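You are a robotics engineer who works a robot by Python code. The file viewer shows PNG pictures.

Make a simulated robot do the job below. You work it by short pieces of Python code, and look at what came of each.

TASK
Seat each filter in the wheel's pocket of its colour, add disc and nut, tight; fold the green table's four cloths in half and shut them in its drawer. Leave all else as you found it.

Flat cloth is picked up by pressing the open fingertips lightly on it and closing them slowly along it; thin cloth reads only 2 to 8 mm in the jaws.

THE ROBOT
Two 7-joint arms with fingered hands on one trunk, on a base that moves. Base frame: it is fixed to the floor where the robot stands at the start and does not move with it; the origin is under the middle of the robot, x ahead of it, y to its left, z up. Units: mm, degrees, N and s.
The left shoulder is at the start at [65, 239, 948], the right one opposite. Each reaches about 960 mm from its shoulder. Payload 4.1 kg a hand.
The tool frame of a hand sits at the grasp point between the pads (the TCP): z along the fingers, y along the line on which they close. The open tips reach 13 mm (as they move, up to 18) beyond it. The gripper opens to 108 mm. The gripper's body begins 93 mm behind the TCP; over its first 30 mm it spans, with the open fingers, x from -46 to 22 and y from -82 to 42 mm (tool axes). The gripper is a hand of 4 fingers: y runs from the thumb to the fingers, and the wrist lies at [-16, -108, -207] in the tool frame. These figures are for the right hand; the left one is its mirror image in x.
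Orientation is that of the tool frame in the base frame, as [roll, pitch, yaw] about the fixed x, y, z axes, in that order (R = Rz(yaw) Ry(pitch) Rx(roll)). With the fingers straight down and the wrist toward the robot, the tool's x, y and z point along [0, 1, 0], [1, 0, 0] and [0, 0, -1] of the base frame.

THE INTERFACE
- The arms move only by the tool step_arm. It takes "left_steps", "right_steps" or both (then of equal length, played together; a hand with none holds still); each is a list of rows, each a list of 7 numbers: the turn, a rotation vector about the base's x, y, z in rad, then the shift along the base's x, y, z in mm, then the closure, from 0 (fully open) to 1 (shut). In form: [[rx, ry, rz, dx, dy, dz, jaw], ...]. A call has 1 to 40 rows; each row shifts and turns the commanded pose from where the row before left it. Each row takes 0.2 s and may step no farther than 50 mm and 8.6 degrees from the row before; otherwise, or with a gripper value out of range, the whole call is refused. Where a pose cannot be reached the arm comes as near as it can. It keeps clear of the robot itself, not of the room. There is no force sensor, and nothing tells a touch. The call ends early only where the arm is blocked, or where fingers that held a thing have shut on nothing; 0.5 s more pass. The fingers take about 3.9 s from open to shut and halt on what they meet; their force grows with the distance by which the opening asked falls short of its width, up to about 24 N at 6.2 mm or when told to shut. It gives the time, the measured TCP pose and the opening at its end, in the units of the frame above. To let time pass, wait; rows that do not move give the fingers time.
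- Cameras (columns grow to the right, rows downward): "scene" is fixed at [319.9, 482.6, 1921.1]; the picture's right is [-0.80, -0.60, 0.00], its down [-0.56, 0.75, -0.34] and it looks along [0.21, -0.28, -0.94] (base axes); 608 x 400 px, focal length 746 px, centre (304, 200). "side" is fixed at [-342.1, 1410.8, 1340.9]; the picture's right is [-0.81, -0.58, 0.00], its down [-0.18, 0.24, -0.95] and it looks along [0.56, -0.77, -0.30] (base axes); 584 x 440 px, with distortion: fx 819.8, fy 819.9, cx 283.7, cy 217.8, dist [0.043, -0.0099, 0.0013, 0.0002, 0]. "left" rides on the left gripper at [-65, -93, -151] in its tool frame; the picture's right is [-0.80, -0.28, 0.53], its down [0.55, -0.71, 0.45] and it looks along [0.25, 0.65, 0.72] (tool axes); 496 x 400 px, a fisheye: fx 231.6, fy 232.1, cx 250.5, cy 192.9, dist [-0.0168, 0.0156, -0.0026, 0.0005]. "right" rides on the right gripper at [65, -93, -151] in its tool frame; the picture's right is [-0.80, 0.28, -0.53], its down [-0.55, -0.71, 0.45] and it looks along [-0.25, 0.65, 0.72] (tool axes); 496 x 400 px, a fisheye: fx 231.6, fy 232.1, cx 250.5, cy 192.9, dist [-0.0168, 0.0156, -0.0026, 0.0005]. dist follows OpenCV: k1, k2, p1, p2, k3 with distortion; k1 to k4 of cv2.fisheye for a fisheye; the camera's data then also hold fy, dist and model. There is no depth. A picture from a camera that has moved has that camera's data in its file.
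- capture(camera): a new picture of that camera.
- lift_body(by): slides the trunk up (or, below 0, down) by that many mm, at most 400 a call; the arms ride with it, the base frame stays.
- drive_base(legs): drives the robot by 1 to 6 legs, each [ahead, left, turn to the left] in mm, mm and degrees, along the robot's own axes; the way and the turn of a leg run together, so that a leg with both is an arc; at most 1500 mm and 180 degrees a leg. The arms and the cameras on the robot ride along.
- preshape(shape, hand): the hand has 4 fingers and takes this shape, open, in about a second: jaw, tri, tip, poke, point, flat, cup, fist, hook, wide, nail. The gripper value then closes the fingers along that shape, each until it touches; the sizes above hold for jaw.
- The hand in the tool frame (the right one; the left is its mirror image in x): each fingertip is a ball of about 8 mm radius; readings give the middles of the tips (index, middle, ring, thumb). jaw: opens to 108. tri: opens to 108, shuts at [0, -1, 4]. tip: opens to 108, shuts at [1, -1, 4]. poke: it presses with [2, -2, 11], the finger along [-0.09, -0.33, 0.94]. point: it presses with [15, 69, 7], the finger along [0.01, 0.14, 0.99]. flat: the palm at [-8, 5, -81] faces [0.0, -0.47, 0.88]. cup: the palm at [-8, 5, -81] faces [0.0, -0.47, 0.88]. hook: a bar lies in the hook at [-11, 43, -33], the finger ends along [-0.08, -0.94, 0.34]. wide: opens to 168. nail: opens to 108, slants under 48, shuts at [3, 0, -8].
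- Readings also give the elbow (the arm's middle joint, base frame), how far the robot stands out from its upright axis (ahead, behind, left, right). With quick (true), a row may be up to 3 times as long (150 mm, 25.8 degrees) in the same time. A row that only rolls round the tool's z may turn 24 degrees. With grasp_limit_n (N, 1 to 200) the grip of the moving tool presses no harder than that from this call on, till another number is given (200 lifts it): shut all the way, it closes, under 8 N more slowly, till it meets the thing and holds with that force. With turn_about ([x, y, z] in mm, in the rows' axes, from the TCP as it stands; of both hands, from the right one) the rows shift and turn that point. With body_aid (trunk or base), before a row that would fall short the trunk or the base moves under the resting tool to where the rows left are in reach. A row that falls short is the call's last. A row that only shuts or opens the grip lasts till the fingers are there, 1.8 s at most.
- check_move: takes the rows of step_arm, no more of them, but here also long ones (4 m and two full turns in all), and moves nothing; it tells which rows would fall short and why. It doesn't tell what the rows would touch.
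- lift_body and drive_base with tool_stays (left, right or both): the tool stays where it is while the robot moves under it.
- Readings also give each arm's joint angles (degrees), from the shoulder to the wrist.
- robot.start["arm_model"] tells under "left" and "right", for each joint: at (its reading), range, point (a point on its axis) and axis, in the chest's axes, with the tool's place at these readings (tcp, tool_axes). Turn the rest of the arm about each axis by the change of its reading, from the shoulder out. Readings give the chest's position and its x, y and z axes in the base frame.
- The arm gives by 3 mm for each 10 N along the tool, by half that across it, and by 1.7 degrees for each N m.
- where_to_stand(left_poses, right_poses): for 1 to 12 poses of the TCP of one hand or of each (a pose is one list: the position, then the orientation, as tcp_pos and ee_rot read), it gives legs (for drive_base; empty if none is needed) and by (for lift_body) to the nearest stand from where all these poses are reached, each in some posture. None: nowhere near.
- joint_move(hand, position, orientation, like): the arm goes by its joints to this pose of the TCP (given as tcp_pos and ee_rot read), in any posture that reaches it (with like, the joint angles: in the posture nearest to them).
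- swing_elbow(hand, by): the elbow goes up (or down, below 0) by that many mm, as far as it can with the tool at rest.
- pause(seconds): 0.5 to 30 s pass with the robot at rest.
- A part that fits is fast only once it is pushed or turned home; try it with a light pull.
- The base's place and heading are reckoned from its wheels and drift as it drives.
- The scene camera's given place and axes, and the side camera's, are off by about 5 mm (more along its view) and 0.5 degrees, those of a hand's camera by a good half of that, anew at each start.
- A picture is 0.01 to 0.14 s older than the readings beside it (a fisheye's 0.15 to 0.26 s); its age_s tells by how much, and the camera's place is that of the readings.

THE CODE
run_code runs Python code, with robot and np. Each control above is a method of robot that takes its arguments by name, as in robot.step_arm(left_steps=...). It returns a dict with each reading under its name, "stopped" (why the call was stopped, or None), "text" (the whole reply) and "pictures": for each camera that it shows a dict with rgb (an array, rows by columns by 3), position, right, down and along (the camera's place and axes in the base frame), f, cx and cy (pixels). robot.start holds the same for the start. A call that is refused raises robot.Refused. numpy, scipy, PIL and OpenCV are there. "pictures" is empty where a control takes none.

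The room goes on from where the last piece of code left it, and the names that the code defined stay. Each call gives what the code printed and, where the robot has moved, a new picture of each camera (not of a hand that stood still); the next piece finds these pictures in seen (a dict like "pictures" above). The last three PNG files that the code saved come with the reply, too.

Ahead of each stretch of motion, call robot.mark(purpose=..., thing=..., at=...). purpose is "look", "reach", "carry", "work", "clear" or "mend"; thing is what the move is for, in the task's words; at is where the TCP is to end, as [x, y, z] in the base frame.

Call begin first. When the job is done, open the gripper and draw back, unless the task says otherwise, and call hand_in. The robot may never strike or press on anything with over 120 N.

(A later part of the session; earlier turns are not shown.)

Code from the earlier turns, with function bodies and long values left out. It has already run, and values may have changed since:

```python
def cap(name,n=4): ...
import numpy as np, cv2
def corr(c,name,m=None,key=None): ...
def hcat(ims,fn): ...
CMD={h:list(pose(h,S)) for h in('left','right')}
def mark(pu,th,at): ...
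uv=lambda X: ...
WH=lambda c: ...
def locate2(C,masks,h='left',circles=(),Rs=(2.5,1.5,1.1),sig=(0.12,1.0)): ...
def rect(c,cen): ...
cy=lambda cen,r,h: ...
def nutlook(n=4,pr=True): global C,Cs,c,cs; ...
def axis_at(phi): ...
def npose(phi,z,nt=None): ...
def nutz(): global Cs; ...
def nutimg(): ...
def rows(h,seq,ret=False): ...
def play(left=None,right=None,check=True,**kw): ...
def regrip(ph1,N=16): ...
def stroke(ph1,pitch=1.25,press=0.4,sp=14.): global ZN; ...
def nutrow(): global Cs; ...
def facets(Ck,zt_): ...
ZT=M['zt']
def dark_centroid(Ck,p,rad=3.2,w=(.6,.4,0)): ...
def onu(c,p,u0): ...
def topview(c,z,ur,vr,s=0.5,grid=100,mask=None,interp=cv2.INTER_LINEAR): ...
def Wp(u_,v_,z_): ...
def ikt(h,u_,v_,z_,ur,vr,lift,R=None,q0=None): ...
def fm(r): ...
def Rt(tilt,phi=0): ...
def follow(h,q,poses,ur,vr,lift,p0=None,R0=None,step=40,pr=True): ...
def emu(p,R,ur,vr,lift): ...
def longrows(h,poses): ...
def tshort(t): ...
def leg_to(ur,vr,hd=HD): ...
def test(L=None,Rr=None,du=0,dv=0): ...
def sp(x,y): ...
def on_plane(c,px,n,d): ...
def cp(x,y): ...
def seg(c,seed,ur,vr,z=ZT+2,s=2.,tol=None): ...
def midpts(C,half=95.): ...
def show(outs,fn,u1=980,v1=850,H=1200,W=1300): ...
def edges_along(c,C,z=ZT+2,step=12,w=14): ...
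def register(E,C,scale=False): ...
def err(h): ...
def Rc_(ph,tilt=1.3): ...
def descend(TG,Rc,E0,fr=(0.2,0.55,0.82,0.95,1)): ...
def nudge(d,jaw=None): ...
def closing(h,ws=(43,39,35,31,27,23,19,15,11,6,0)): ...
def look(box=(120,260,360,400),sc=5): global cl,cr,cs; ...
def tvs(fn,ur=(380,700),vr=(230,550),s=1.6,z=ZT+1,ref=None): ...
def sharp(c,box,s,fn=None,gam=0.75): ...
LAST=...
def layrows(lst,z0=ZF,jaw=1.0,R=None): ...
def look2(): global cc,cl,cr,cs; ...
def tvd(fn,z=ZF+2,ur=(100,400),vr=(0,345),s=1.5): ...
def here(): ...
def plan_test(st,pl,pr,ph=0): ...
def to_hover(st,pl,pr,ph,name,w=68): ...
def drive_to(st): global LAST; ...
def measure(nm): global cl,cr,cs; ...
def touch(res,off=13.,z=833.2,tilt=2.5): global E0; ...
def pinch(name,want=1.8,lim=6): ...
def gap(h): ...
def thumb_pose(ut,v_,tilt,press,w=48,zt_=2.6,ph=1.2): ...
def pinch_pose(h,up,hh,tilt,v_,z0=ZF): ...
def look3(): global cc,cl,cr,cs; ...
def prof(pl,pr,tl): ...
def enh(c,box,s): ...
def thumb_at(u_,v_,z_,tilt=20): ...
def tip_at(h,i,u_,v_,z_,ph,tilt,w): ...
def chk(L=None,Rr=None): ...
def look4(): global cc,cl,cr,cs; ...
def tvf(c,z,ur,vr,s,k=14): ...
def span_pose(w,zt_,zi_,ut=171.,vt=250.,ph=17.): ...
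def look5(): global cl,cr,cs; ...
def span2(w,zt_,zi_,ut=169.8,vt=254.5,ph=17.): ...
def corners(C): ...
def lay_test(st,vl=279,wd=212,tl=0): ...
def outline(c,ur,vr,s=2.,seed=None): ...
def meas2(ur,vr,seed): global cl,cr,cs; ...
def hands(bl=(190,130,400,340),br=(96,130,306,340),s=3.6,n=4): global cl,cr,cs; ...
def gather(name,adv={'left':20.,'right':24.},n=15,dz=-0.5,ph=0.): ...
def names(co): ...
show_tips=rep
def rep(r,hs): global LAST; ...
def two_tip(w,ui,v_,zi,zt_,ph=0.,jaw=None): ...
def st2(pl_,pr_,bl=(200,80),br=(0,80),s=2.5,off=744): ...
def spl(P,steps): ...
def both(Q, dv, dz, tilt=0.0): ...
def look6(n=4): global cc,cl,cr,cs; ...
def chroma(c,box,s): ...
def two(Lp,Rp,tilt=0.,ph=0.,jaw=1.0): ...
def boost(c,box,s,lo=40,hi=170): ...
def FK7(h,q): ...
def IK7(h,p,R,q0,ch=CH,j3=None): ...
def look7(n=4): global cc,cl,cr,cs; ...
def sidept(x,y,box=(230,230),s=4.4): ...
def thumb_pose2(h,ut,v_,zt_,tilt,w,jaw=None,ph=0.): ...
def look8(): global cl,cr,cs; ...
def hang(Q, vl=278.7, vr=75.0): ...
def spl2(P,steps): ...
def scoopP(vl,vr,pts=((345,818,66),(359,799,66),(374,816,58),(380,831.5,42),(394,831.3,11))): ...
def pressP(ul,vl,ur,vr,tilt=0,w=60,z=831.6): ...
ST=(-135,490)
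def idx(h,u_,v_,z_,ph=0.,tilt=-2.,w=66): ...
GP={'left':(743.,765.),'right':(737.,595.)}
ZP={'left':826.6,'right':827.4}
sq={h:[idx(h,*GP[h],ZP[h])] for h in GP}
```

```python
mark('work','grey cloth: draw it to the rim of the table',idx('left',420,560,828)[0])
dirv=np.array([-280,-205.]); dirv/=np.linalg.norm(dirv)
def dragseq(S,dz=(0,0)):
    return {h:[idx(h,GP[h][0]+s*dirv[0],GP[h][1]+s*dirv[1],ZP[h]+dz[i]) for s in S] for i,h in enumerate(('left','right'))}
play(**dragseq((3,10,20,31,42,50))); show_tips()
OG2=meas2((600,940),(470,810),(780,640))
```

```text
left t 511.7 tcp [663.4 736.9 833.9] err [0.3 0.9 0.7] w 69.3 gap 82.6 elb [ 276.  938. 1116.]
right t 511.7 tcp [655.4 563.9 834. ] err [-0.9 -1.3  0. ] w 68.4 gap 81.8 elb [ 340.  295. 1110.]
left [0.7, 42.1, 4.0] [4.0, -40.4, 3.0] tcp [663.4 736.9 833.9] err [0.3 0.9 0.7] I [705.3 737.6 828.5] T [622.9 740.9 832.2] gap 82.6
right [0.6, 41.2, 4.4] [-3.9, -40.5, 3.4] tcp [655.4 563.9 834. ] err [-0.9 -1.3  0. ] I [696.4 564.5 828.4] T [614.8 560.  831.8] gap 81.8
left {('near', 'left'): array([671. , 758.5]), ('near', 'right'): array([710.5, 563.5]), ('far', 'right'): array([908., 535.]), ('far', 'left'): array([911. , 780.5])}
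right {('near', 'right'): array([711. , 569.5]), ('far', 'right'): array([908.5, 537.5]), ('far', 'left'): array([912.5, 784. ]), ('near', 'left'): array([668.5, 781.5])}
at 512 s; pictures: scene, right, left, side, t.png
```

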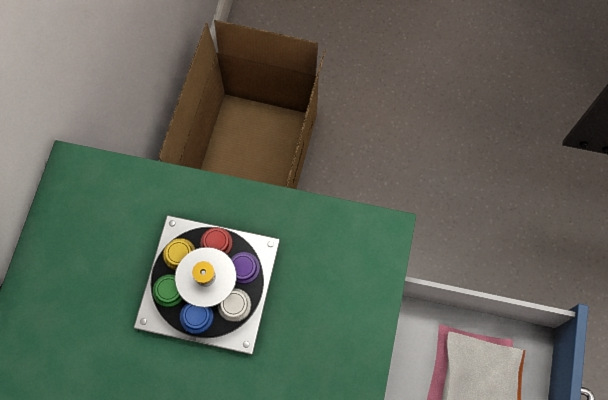

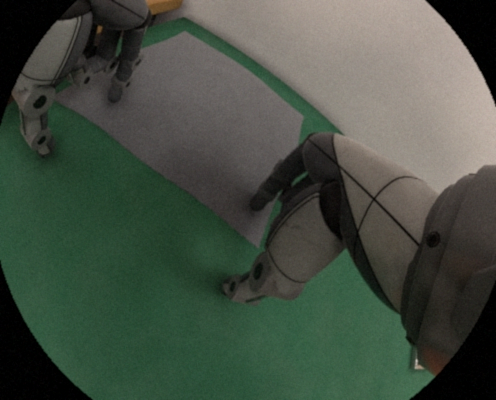

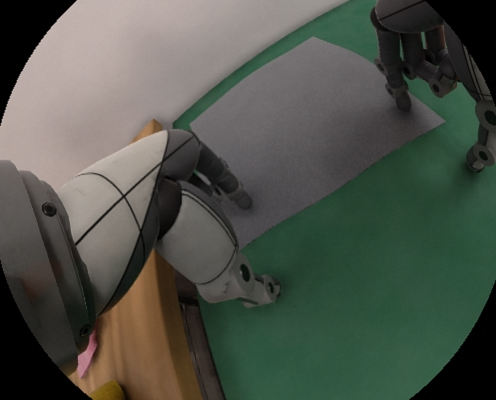

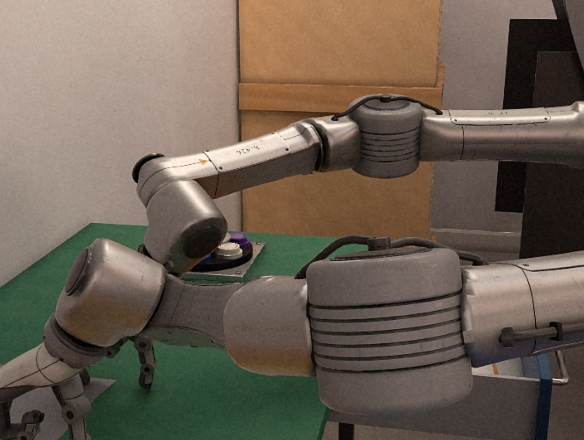

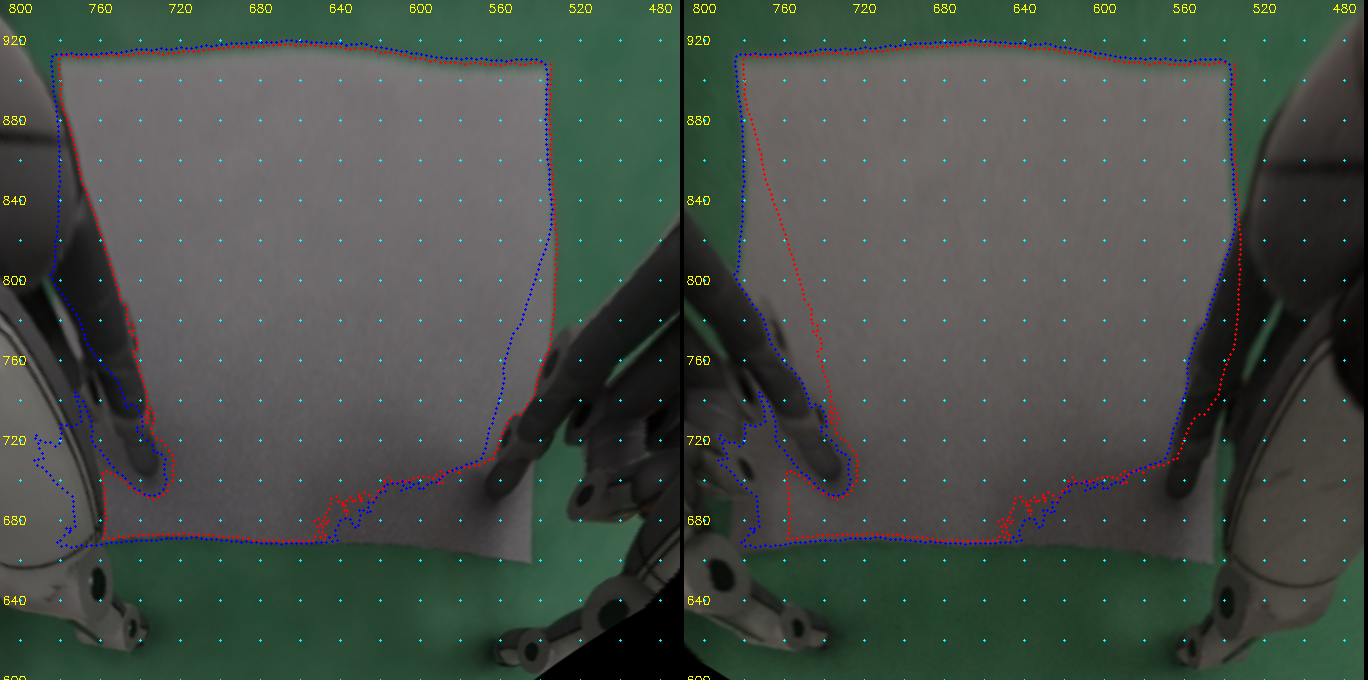

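```python
for ui in (790,780,770):
    print(ui,test([idx('left',ui,772,838)[:2],idx('left',ui,772,827)[:2],idx('left',565,677,827)[:2],idx('left',690,715,838)[:2],idx('left',415,620,827)[:2]],
                  [idx('right',ui-5,602,838)[:2],idx('right',ui-5,602,827)[:2],idx('right',560,507,827)[:2],idx('right',685,545,838)[:2],idx('right',415,450,827)[:2]]))
u0,v0,_=here()
for st in ((-316,309),(-316,380)):
    vl,vr=652,452; DU,DV=st[0]-u0,st[1]-v0
    L=[idx('left',418,620,850)[:2]]+[thumb_pose2('left',a,vl,b,24.5,w)[:2] for a,b,w in ((345,818,66),(359,799,66),(380,831.5,42),(394,831.3,11))]
    R_=[idx('right',418,450,850)[:2]]+[thumb_pose2('right',a,vr,b,24.5,w)[:2] for a,b,w in ((345,818,66),(359,799,66),(380,831.5,42),(394,831.3,11))]
    for (a,b,t),f in (((402,950,14),0),((385,1020,7),0.05),((345,1060,3),0.3),((280,1060,0),0.8),((222,1020,0),1),((188,950,0),1)):
        s=hang([(a,b,t)],vl+(283-vl)*f,vr+(79.5-vr)*f); L.append(s['left'][0][:2]); R_.append(s['right'][0][:2])
    print(st,test(L,R_,DU,DV))
```

```text
790 right hand would fall short: row 1, 2 (row 1: joint 4 at its end (1 is at the shoulder); short by 43.0 mm and 0.0 degrees; another posture of the arm reaches the last pose; with body_aid the robot loo
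780 right hand would fall short: row 1, 2 (row 1: joint 4 at its end (1 is at the shoulder); short by 33.0 mm and 0.0 degrees; another posture of the arm reaches the last pose; with body_aid the robot loo
770 right hand would fall short: row 1, 2 (row 1: joint 4 at its end (1 is at the shoulder); short by 25.0 mm and 0.0 degrees; another posture of the arm reaches the last pose; with body_aid the robot loo
(-316, 309) every row is in reach
(-316, 380) every row is in reach
at 512 s; pictures: scene, side
```

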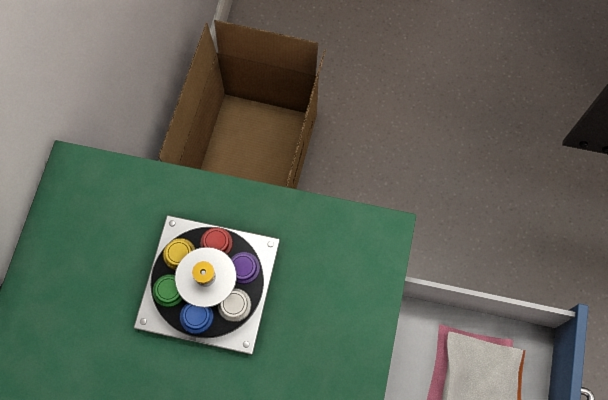

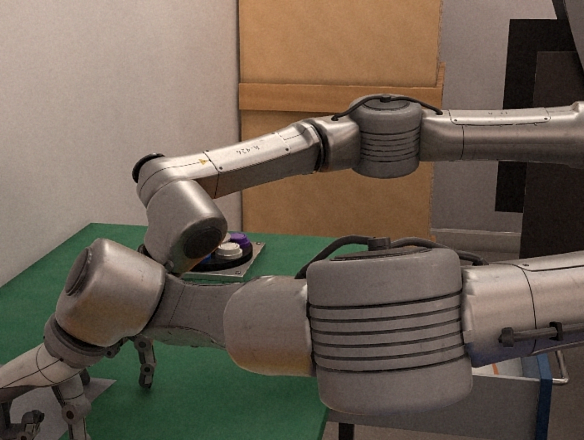

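```python
for ui,w in ((770,100),(762,100),(755,100),(750,100)):
    print(ui,test([idx('left',ui+8,770,838,w=w,tilt=-1.5)[:2],idx('left',ui+8,770,827,w=w,tilt=-1.5)[:2]],
                  [idx('right',ui,598,838,w=w,tilt=-1.5)[:2],idx('right',ui,598,827,w=w,tilt=-1.5)[:2]]))
print(LAST['right_joint angles'],LAST['left_joint angles'])
```

```text
770 right hand would fall short: row 1, 2 (row 1: joint 4 at its end (1 is at the shoulder); short by 11.0 mm and 0.0 degrees; another posture of the arm reaches the last pose; with body_aid the robot loo
762 every row is in reach
755 every row is in reach
750 every row is in reach
[90.4, 17.0, -81.5, 45.6, -112.2, 60.8, -125.3] [80.2, 53.6, -88.9, 87.1, 60.2, -51.7, 64.8]
at 512 s; pictures: scene, side
```

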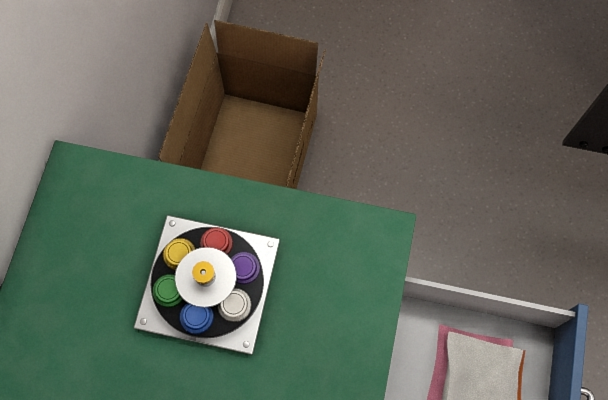

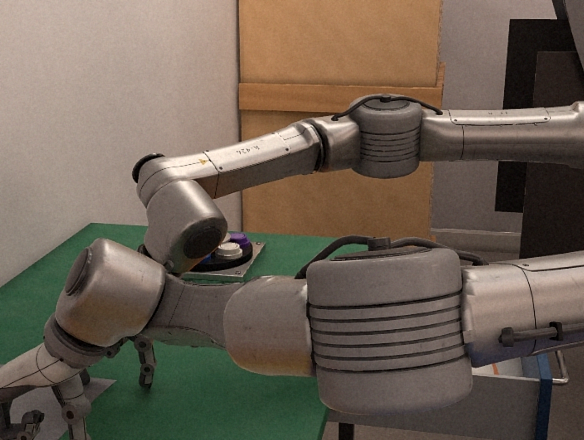

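```python
def idx2(h,u_,v_,z_,w=100): return tip_at(h,0,u_,v_,z_,0.,-1.5,w)
def replace(G,z=(838,841,841,839,835,831),w0=100,zf=None):
    sq={}
    for h in G:
        a=uv(CMD[h][0]+CMD[h][1]@np.array([0.7*(1 if h=='right' else -1),w0/2+7.1,5.2])); n=len(z)
        fr=np.interp(np.linspace(0,1,n),[0,0.2,0.4,0.6,0.8,1],[0.02,0.22,0.52,0.82,0.97,1]); ws=np.linspace(w0,100,n+1)[1:]
        sq[h]=[idx2(h,a[0]+(G[h][0]-a[0])*f,a[1]+(G[h][1]-a[1])*f,zz,ww) for f,zz,ww in zip(fr,z,ws)]+[idx2(h,*G[h],(zf or ZP)[h]+1.2),idx2(h,*G[h],(zf or ZP)[h])]
    return sq
GP={'left':(764.,768.),'right':(757.,597.)}
mark('reach','grey cloth',idx2('left',*GP['left'],828)[0])
play(**replace(GP,w0=66)); show_tips()
```

```text
left t 514.0 tcp [707.1 768.9 833.5] err [-0.   0.2  0.2] w 103.4 gap 115.4 elb [ 288.  918. 1106.]
right t 514.0 tcp [701.1 597.  833.2] err [ 0.7  1.1 -0.9] w 100.3 gap 116.1 elb [ 311.  407. 1088.]
left [0.4, 58.2, 4.0] [6.6, -57.0, 3.5] tcp [707.1 768.9 833.5] err [-0.   0.2  0.2] I [765.2 769.3 828.1] T [650.  775.5 831.4] gap 115.4
right [0.4, 58.0, 3.5] [-7.6, -57.8, 2.9] tcp [701.1 597.  833.2] err [ 0.7  1.1 -0.9] I [759.  597.5 828.3] T [643.3 589.3 831.7] gap 116.1
at 514 s; pictures: scene, right, left, side
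```

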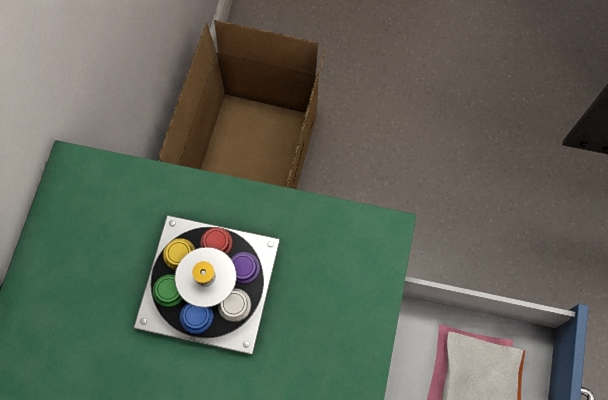

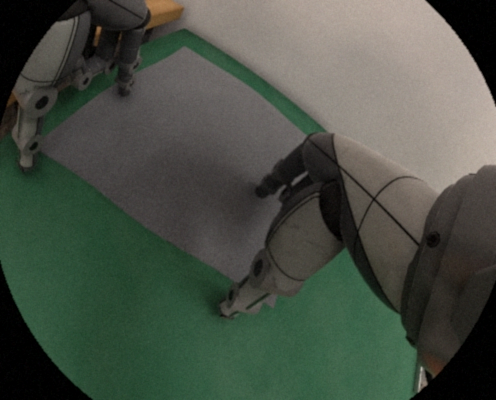

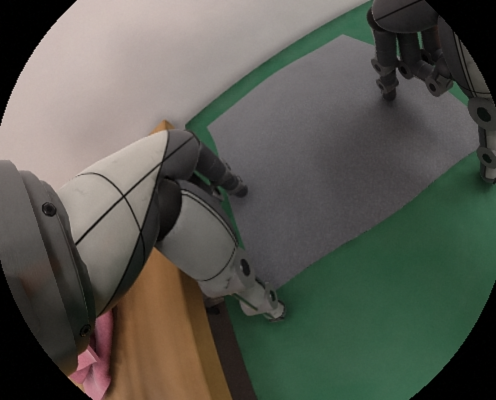

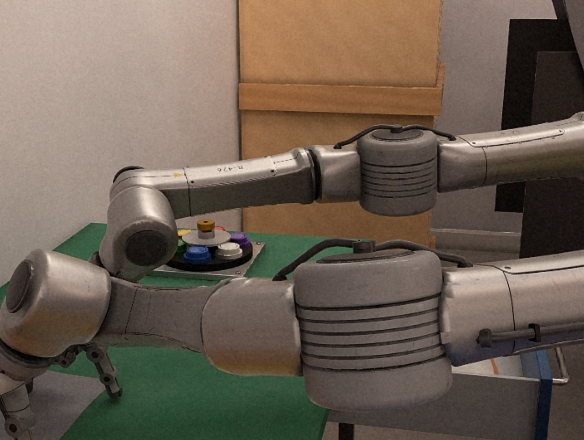

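```python
mark('work','grey cloth: draw it to the rim of the table',idx2('left',584,683,828)[0])
ZP={'left':825.9,'right':826.4}
def stroke(D,S):
    D=np.array(D,float); D/=np.linalg.norm(D)
    return {h:[idx2(h,GP[h][0]+s*D[0],GP[h][1]+s*D[1],ZP[h]) for s in S] for h in GP}
play(**stroke((-180,-85),(1,7,18,32,47,62,77,91,100))); show_tips()
cl=corr(cap('left',5),'left'); cr=corr(cap('right',5),'right'); cs=corr(cap('side',1),'side')
def tv2(ur,vr,s=2):
    hcat([(255*(topview(c,ZT+1,ur,vr,s=s,grid=20)/255.)**0.65).astype(np.uint8) for c in (cl,cr)],'t.png')
tv2((560,900),(470,810))
```

```text
left t 516.2 tcp [615.9 726.1 832.9] err [-0.7 -0.2  0.3] w 101.2 gap 115.4 elb [ 257.  963. 1120.]
right t 516.2 tcp [607.6 552.6 833.2] err [-1.4 -1.7  0.1] w 103.0 gap 114.1 elb [ 341.  254. 1124.]
left [0.4, 58.2, 4.0] [6.6, -57.0, 3.5] tcp [615.9 726.1 832.9] err [-0.7 -0.2  0.3] I [674.  726.6 827.6] T [558.9 732.6 830.7] gap 115.4
right [-0.3, 56.1, 4.7] [-7.6, -57.8, 2.9] tcp [607.6 552.6 833.2] err [-1.4 -1.7  0.1] I [663.6 552.3 827.3] T [549.8 545.  831.5] gap 114.1
at 516 s; pictures: scene, right, left, side, t.png
```

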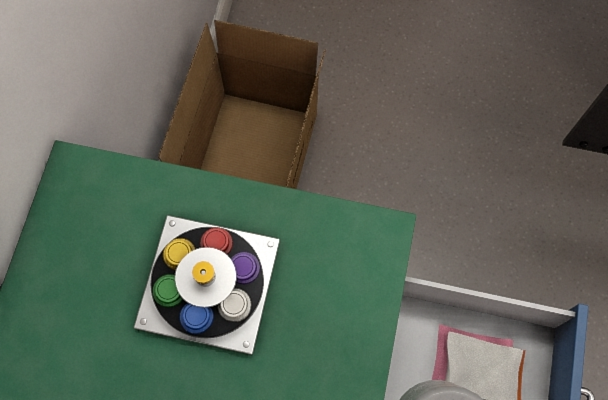

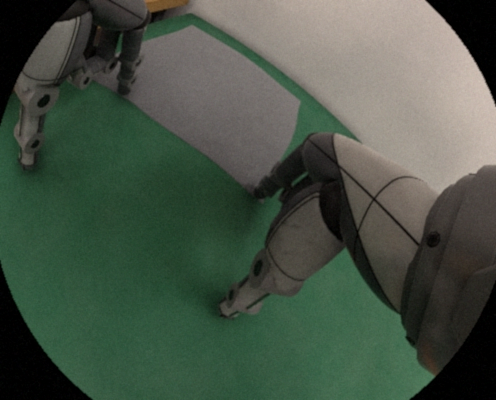

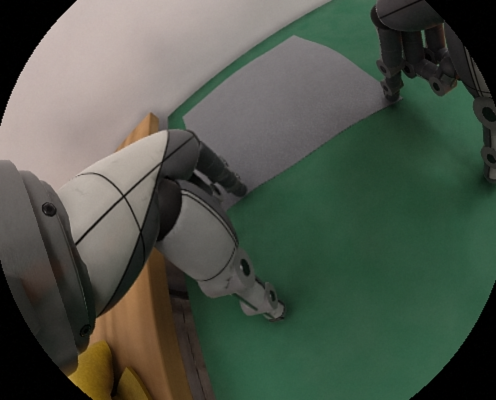

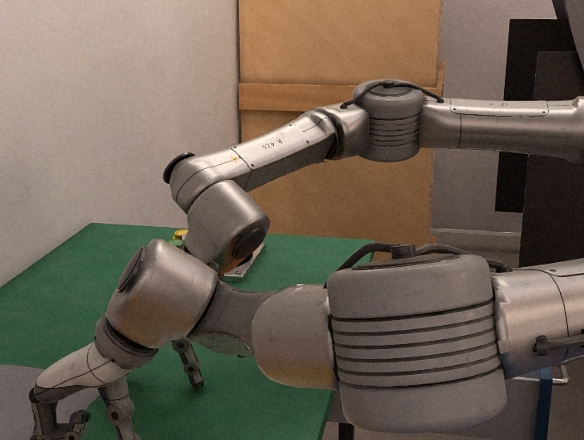

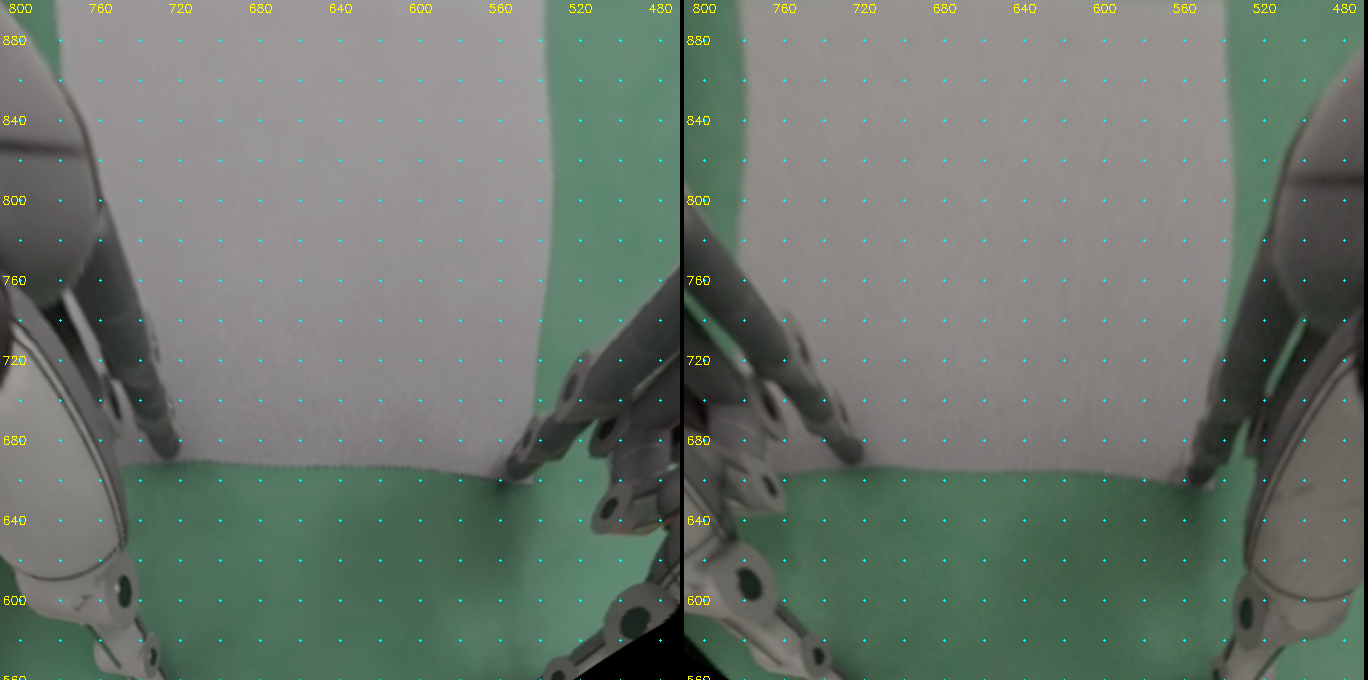

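```python
cl=corr(cap('left',8),'left'); cr=corr(cap('right',8),'right'); cs=corr(cap('side',8),'side')
hcat([sharp(cl,(365,40,425,115),10,gam=0.55),sharp(cr,(95,35,155,110),10,gam=0.55)],'a.png')
hcat([sharp(cl,(195,150,265,215),10,gam=0.55),sharp(cr,(235,150,305,215),10,gam=0.55)],'b.png')
hcat([sharp(cs,(160,330,230,400),10,gam=0.7),sharp(cs,(20,370,90,440),10,gam=0.7)],'c.png')
```

```text
at 516 s; pictures: a.png, b.png, c.png
```

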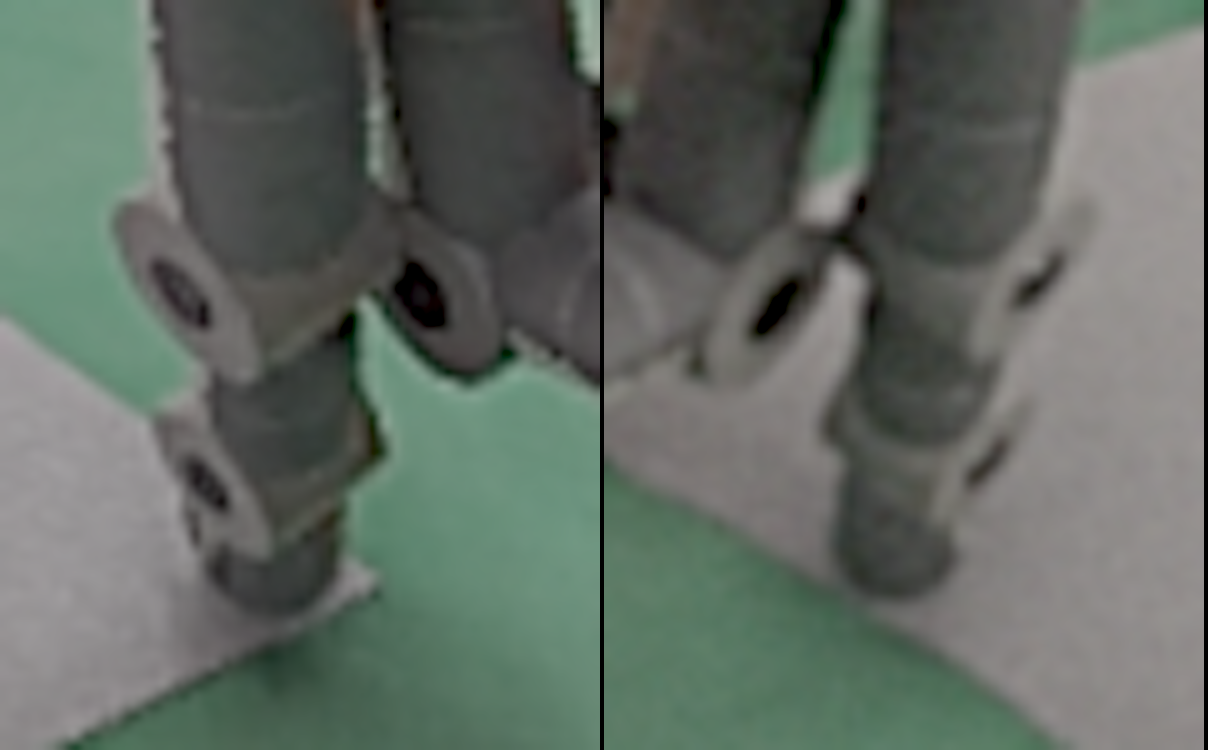

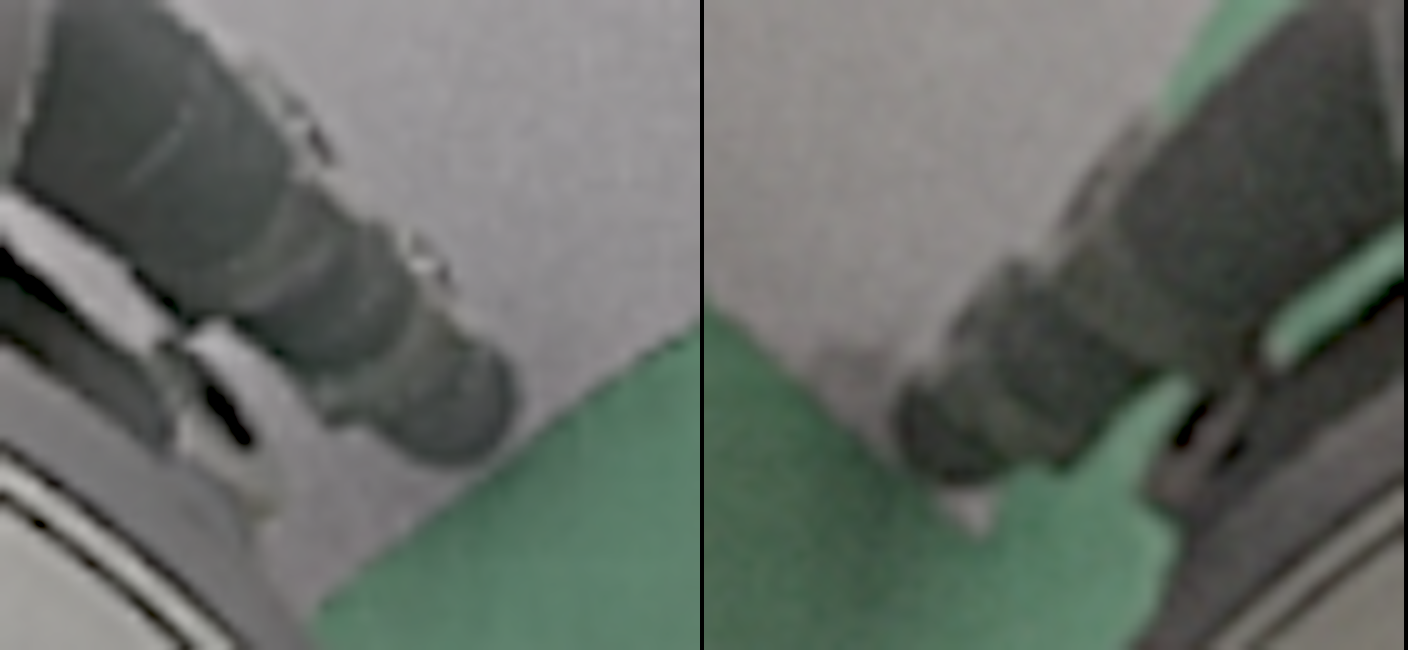

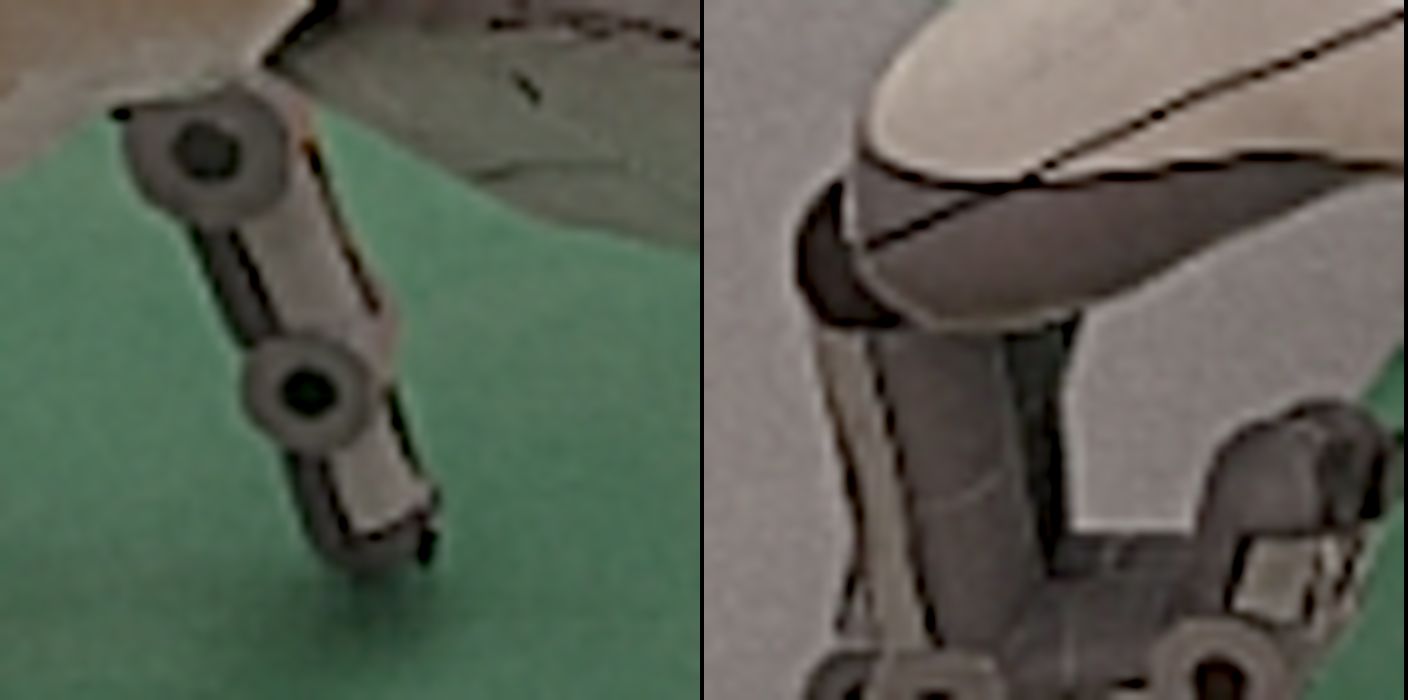

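```python
mark('mend','grey cloth',idx2('left',*GP['left'],828)[0])
play(**replace(GP,z=(835,838,838,837,833,829),zf={'left':826.,'right':826.8})); show_tips()
E1={h:err(h) for h in GP}
play(**{h:[idx2(h,*GP[h],z)] for h,z in (('left',824.2),('right',825.))}); show_tips()
```

```text
left t 518.3 tcp [707.3 768.5 833.3] err [ 0.3 -0.1  0.6] w 101.4 gap 114.9 elb [ 289.  918. 1106.]
right t 518.3 tcp [701.  597.1 833.2] err [ 0.6  1.1 -0.3] w 103.0 gap 115.3 elb [ 311.  408. 1088.]
left [0.3, 57.7, 4.2] [6.6, -57.0, 3.5] tcp [707.3 768.5 833.3] err [ 0.3 -0.1  0.6] I [764.9 768.8 827.8] T [650.2 775.1 831.1] gap 114.9
right [0.3, 57.2, 4.2] [-7.6, -57.8, 2.9] tcp [701.  597.1 833.2] err [ 0.6  1.1 -0.3] I [758.1 597.3 827.7] T [643.2 589.5 831.6] gap 115.3
left t 519.1 tcp [707.  768.7 832.8] err [-0.  -0.1  1.9] w 103.4 gap 114.4 elb [ 288.  918. 1109.]
right t 519.1 tcp [701.5 597.2 832.7] err [1.  1.4 1. ] w 103.0 gap 116.9 elb [ 309.  412. 1087.]
left [-0.2, 57.2, 4.5] [6.6, -57.0, 3.5] tcp [707.  768.7 832.8] err [-0.  -0.1  1.9] I [764.1 768.5 827.2] T [649.9 775.3 830.4] gap 114.4
right [0.4, 58.8, 4.3] [-7.6, -57.8, 2.9] tcp [701.5 597.2 832.7] err [1.  1.4 1. ] I [760.2 597.7 827.2] T [643.7 589.5 831. ] gap 116.9
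at 519 s; pictures: scene, right, left, side
```

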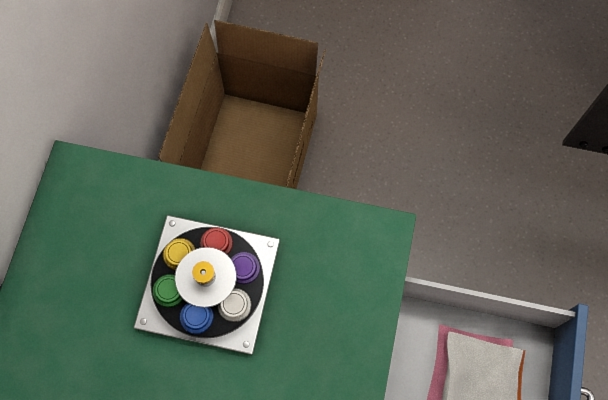

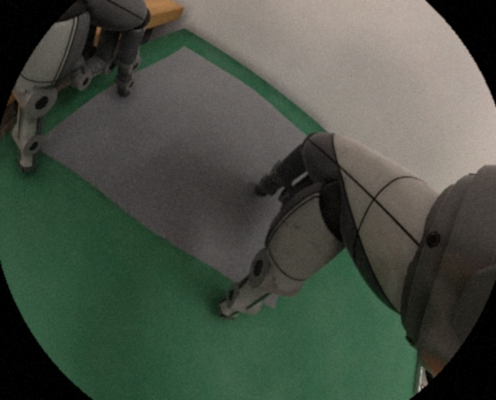

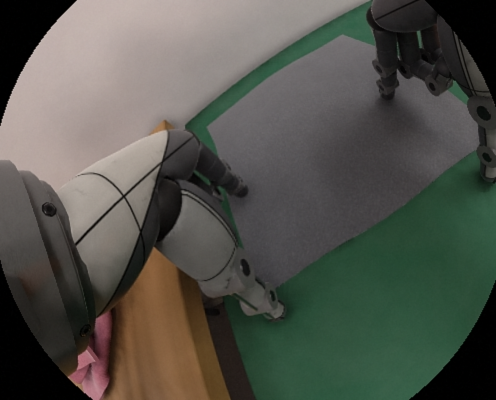

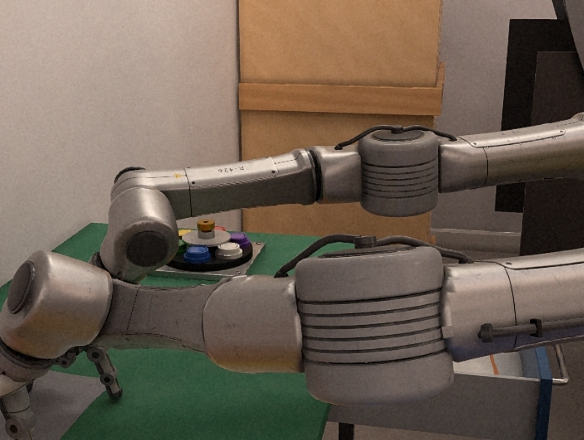

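```python
mark('work','grey cloth: draw it to the rim of the table',idx2('left',584,683,828)[0])
ZP={'left':824.2,'right':824.8}
play(**stroke((-180,-85),(2,8,17,27,35))); show_tips()
cl=corr(cap('left',5),'left'); cr=corr(cap('right',5),'right')
tv2((600,940),(470,810))
```

```text
left t 520.6 tcp [676.3 754.5 832.2] err [0.5 1.  1.3] w 103.4 gap 113.9 elb [ 276.  938. 1112.]
right t 520.6 tcp [667.8 580.5 831.7] err [-0.2 -1.   0.2] w 103.2 gap 120.1 elb [ 336.  323. 1103.]
left [-0.6, 56.7, 4.3] [6.6, -57.0, 3.5] tcp [676.3 754.5 832.2] err [0.5 1.  1.3] I [732.9 754.1 826.8] T [619.2 760.9 829.8] gap 113.9
right [0.1, 62.1, 3.1] [-7.6, -57.8, 2.9] tcp [667.8 580.5 831.7] err [-0.2 -1.   0.2] I [729.8 580.6 827.4] T [609.9 572.9 829.9] gap 120.1
at 521 s; pictures: scene, right, left, side, t.png
```

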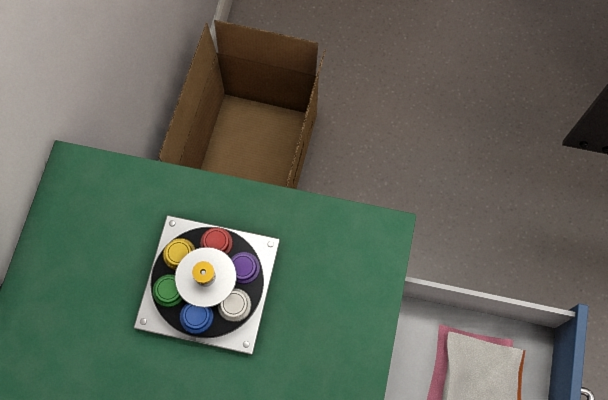

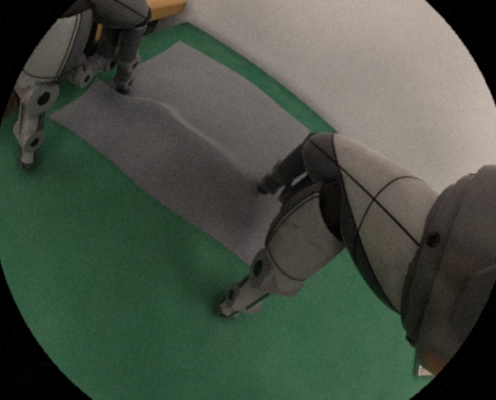

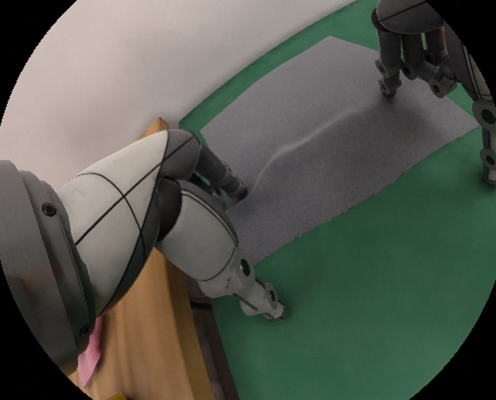

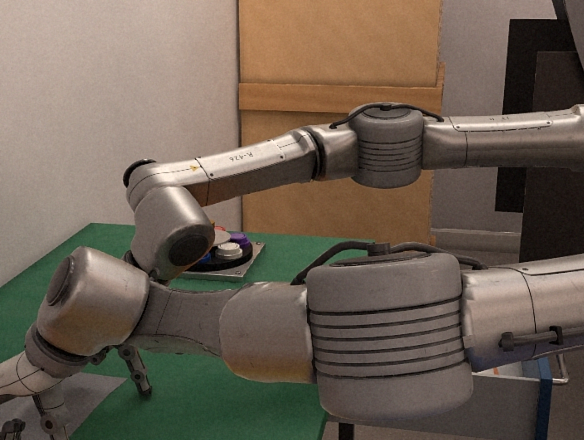

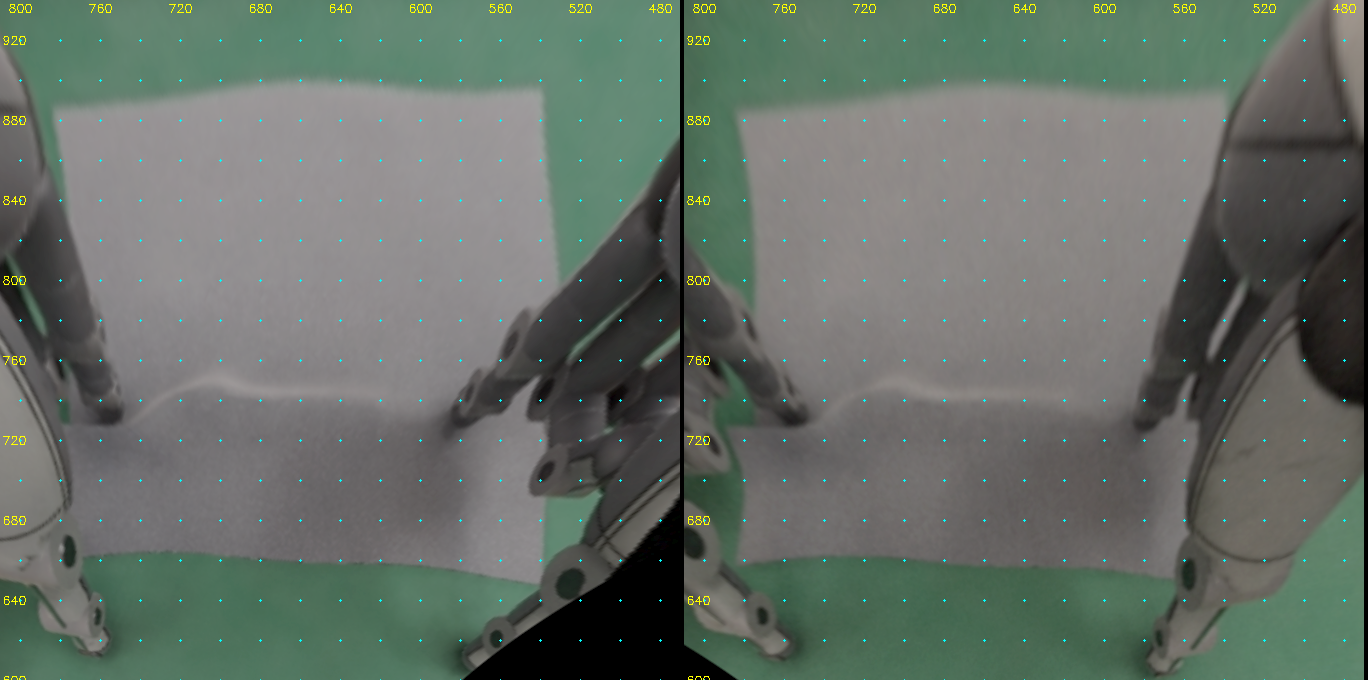

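```python
def idx2(h,u_,v_,z_,w=60): return tip_at(h,0,u_,v_,z_,0.,-3.,w)
GP={'left':(706.,761.),'right':(699.,590.)}; ZP={'left':824.2,'right':824.6}
mark('mend','grey cloth',idx2('left',*GP['left'],828)[0])
sq={}
for h,a in (('left',(732.5,753)),('right',(725.5,582))):
    sq[h]=[]
    for f,z,w,t in ((0,834,100,-1.7),(0.0,847,96,-2),(0.15,856,88,-2.4),(0.45,858,80,-2.8),(0.78,856,72,-3),(0.95,850,65,-3),(1,842,60,-3),(1,835,60,-3),(1,830,60,-3),(1,826.5,60,-3),(1,ZP[h],60,-3)):
        sq[h].append(tip_at(h,0,a[0]+(GP[h][0]-a[0])*f,a[1]+(GP[h][1]-a[1])*f,z,0.,t,w))
play(**sq); show_tips()
cl=corr(cap('left',5),'left'); cr=corr(cap('right',5),'right')
tv2((600,940),(470,810))
```

```text
left t 523.2 tcp [668.2 761.4 834.6] err [-0.8 -0.6  3.3] w 59.2 gap 74.4 elb [ 273.  942. 1117.]
right t 523.2 tcp [660.1 589.2 834.4] err [-1.9 -1.   2.7] w 59.0 gap 73.7 elb [ 335.  331. 1102.]
left [-0.4, 35.6, 4.1] [3.2, -38.7, 3.1] tcp [668.2 761.4 834.6] err [-0.8 -0.6  3.3] I [703.6 761.2 828.7] T [629.4 764.5 833.5] gap 74.4
right [0.1, 35.3, 3.6] [-3.6, -38.3, 2.2] tcp [660.1 589.2 834.4] err [-1.9 -1.   2.7] I [695.2 589.3 829.2] T [621.8 585.6 833.9] gap 73.7
at 523 s; pictures: scene, right, left, side, t.png
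```

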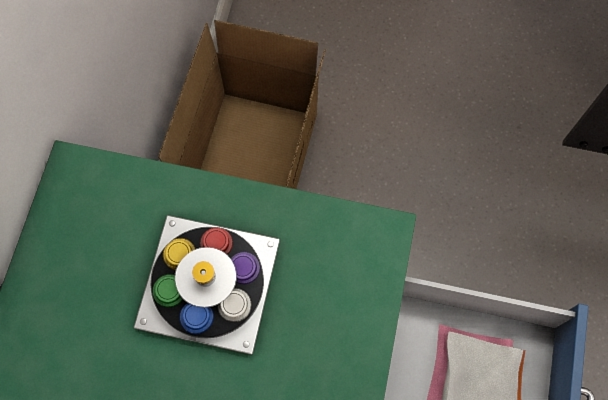

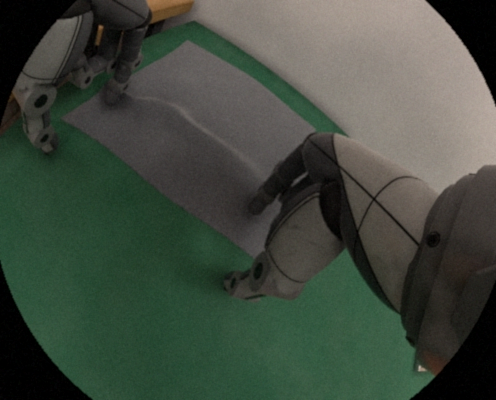

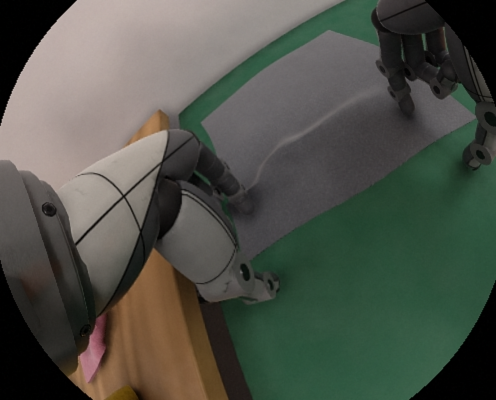

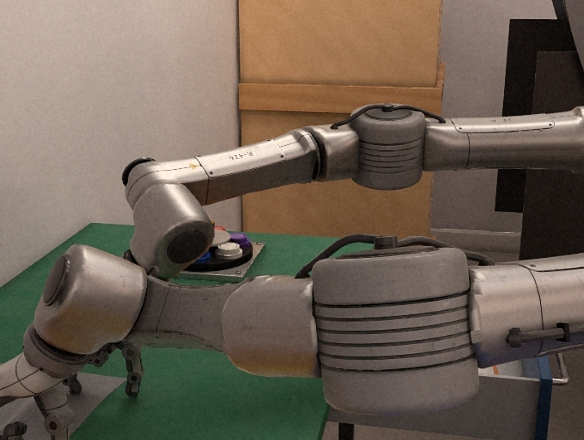

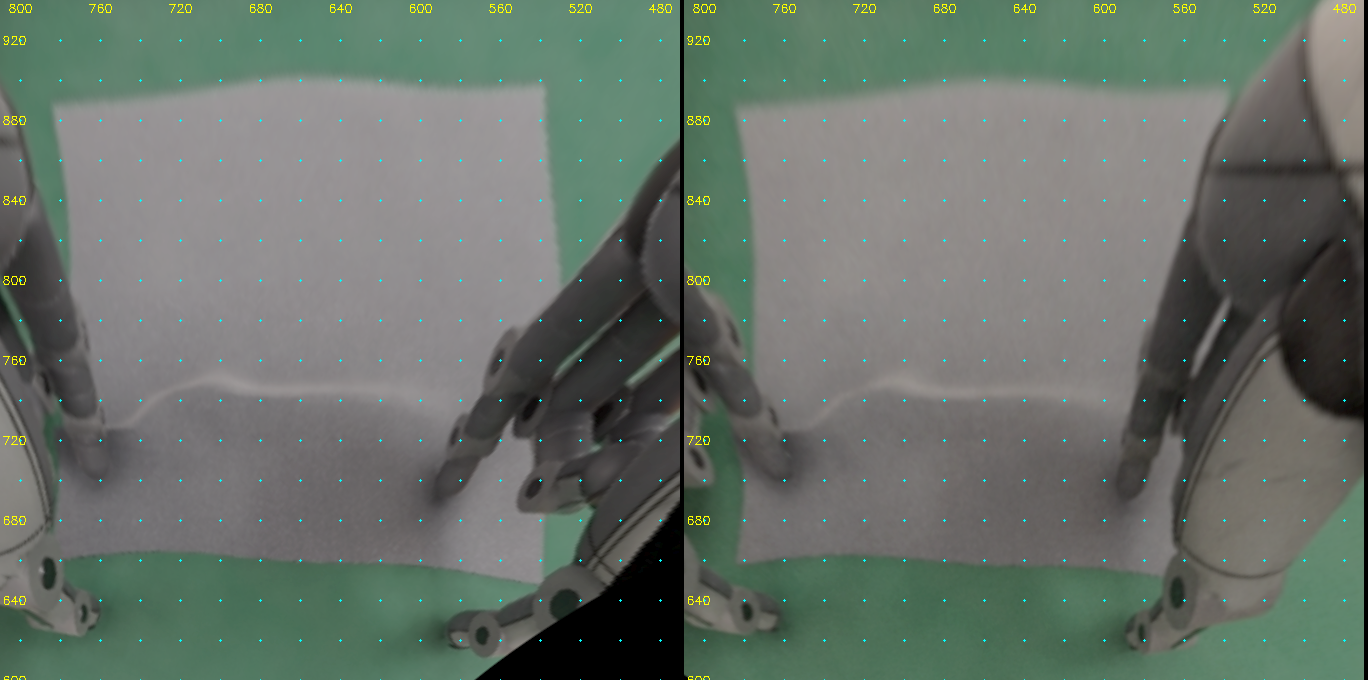

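```python
mark('work','grey cloth: draw it to the rim of the table',idx2('left',400,640,828)[0])
DD=(-300,-130)
play(**stroke(DD,(2,7,15,24,33,41,46))); show_tips()
cl=corr(cap('left',5),'left'); cr=corr(cap('right',5),'right')
tv2((580,920),(470,810))
```

```text
left t 525.0 tcp [628.4 743.4 834.9] err [1.3 0.6 3.6] w 60.9 gap 74.8 elb [ 258.  962. 1122.]
right t 525.0 tcp [619.7 570.1 833.8] err [ 0.1 -1.   2.1] w 59.4 gap 72.7 elb [ 341.  278. 1119.]
left [-0.4, 36.0, 4.5] [3.2, -38.7, 3.1] tcp [628.4 743.4 834.9] err [1.3 0.6 3.6] I [664.2 743.1 828.9] T [589.6 746.5 833.4] gap 74.8
right [-0.3, 34.3, 3.8] [-3.6, -38.3, 2.2] tcp [619.7 570.1 833.8] err [ 0.1 -1.   2.1] I [653.9 569.8 828.6] T [581.4 566.5 833.1] gap 72.7
at 525 s; pictures: scene, right, left, side, t.png
```

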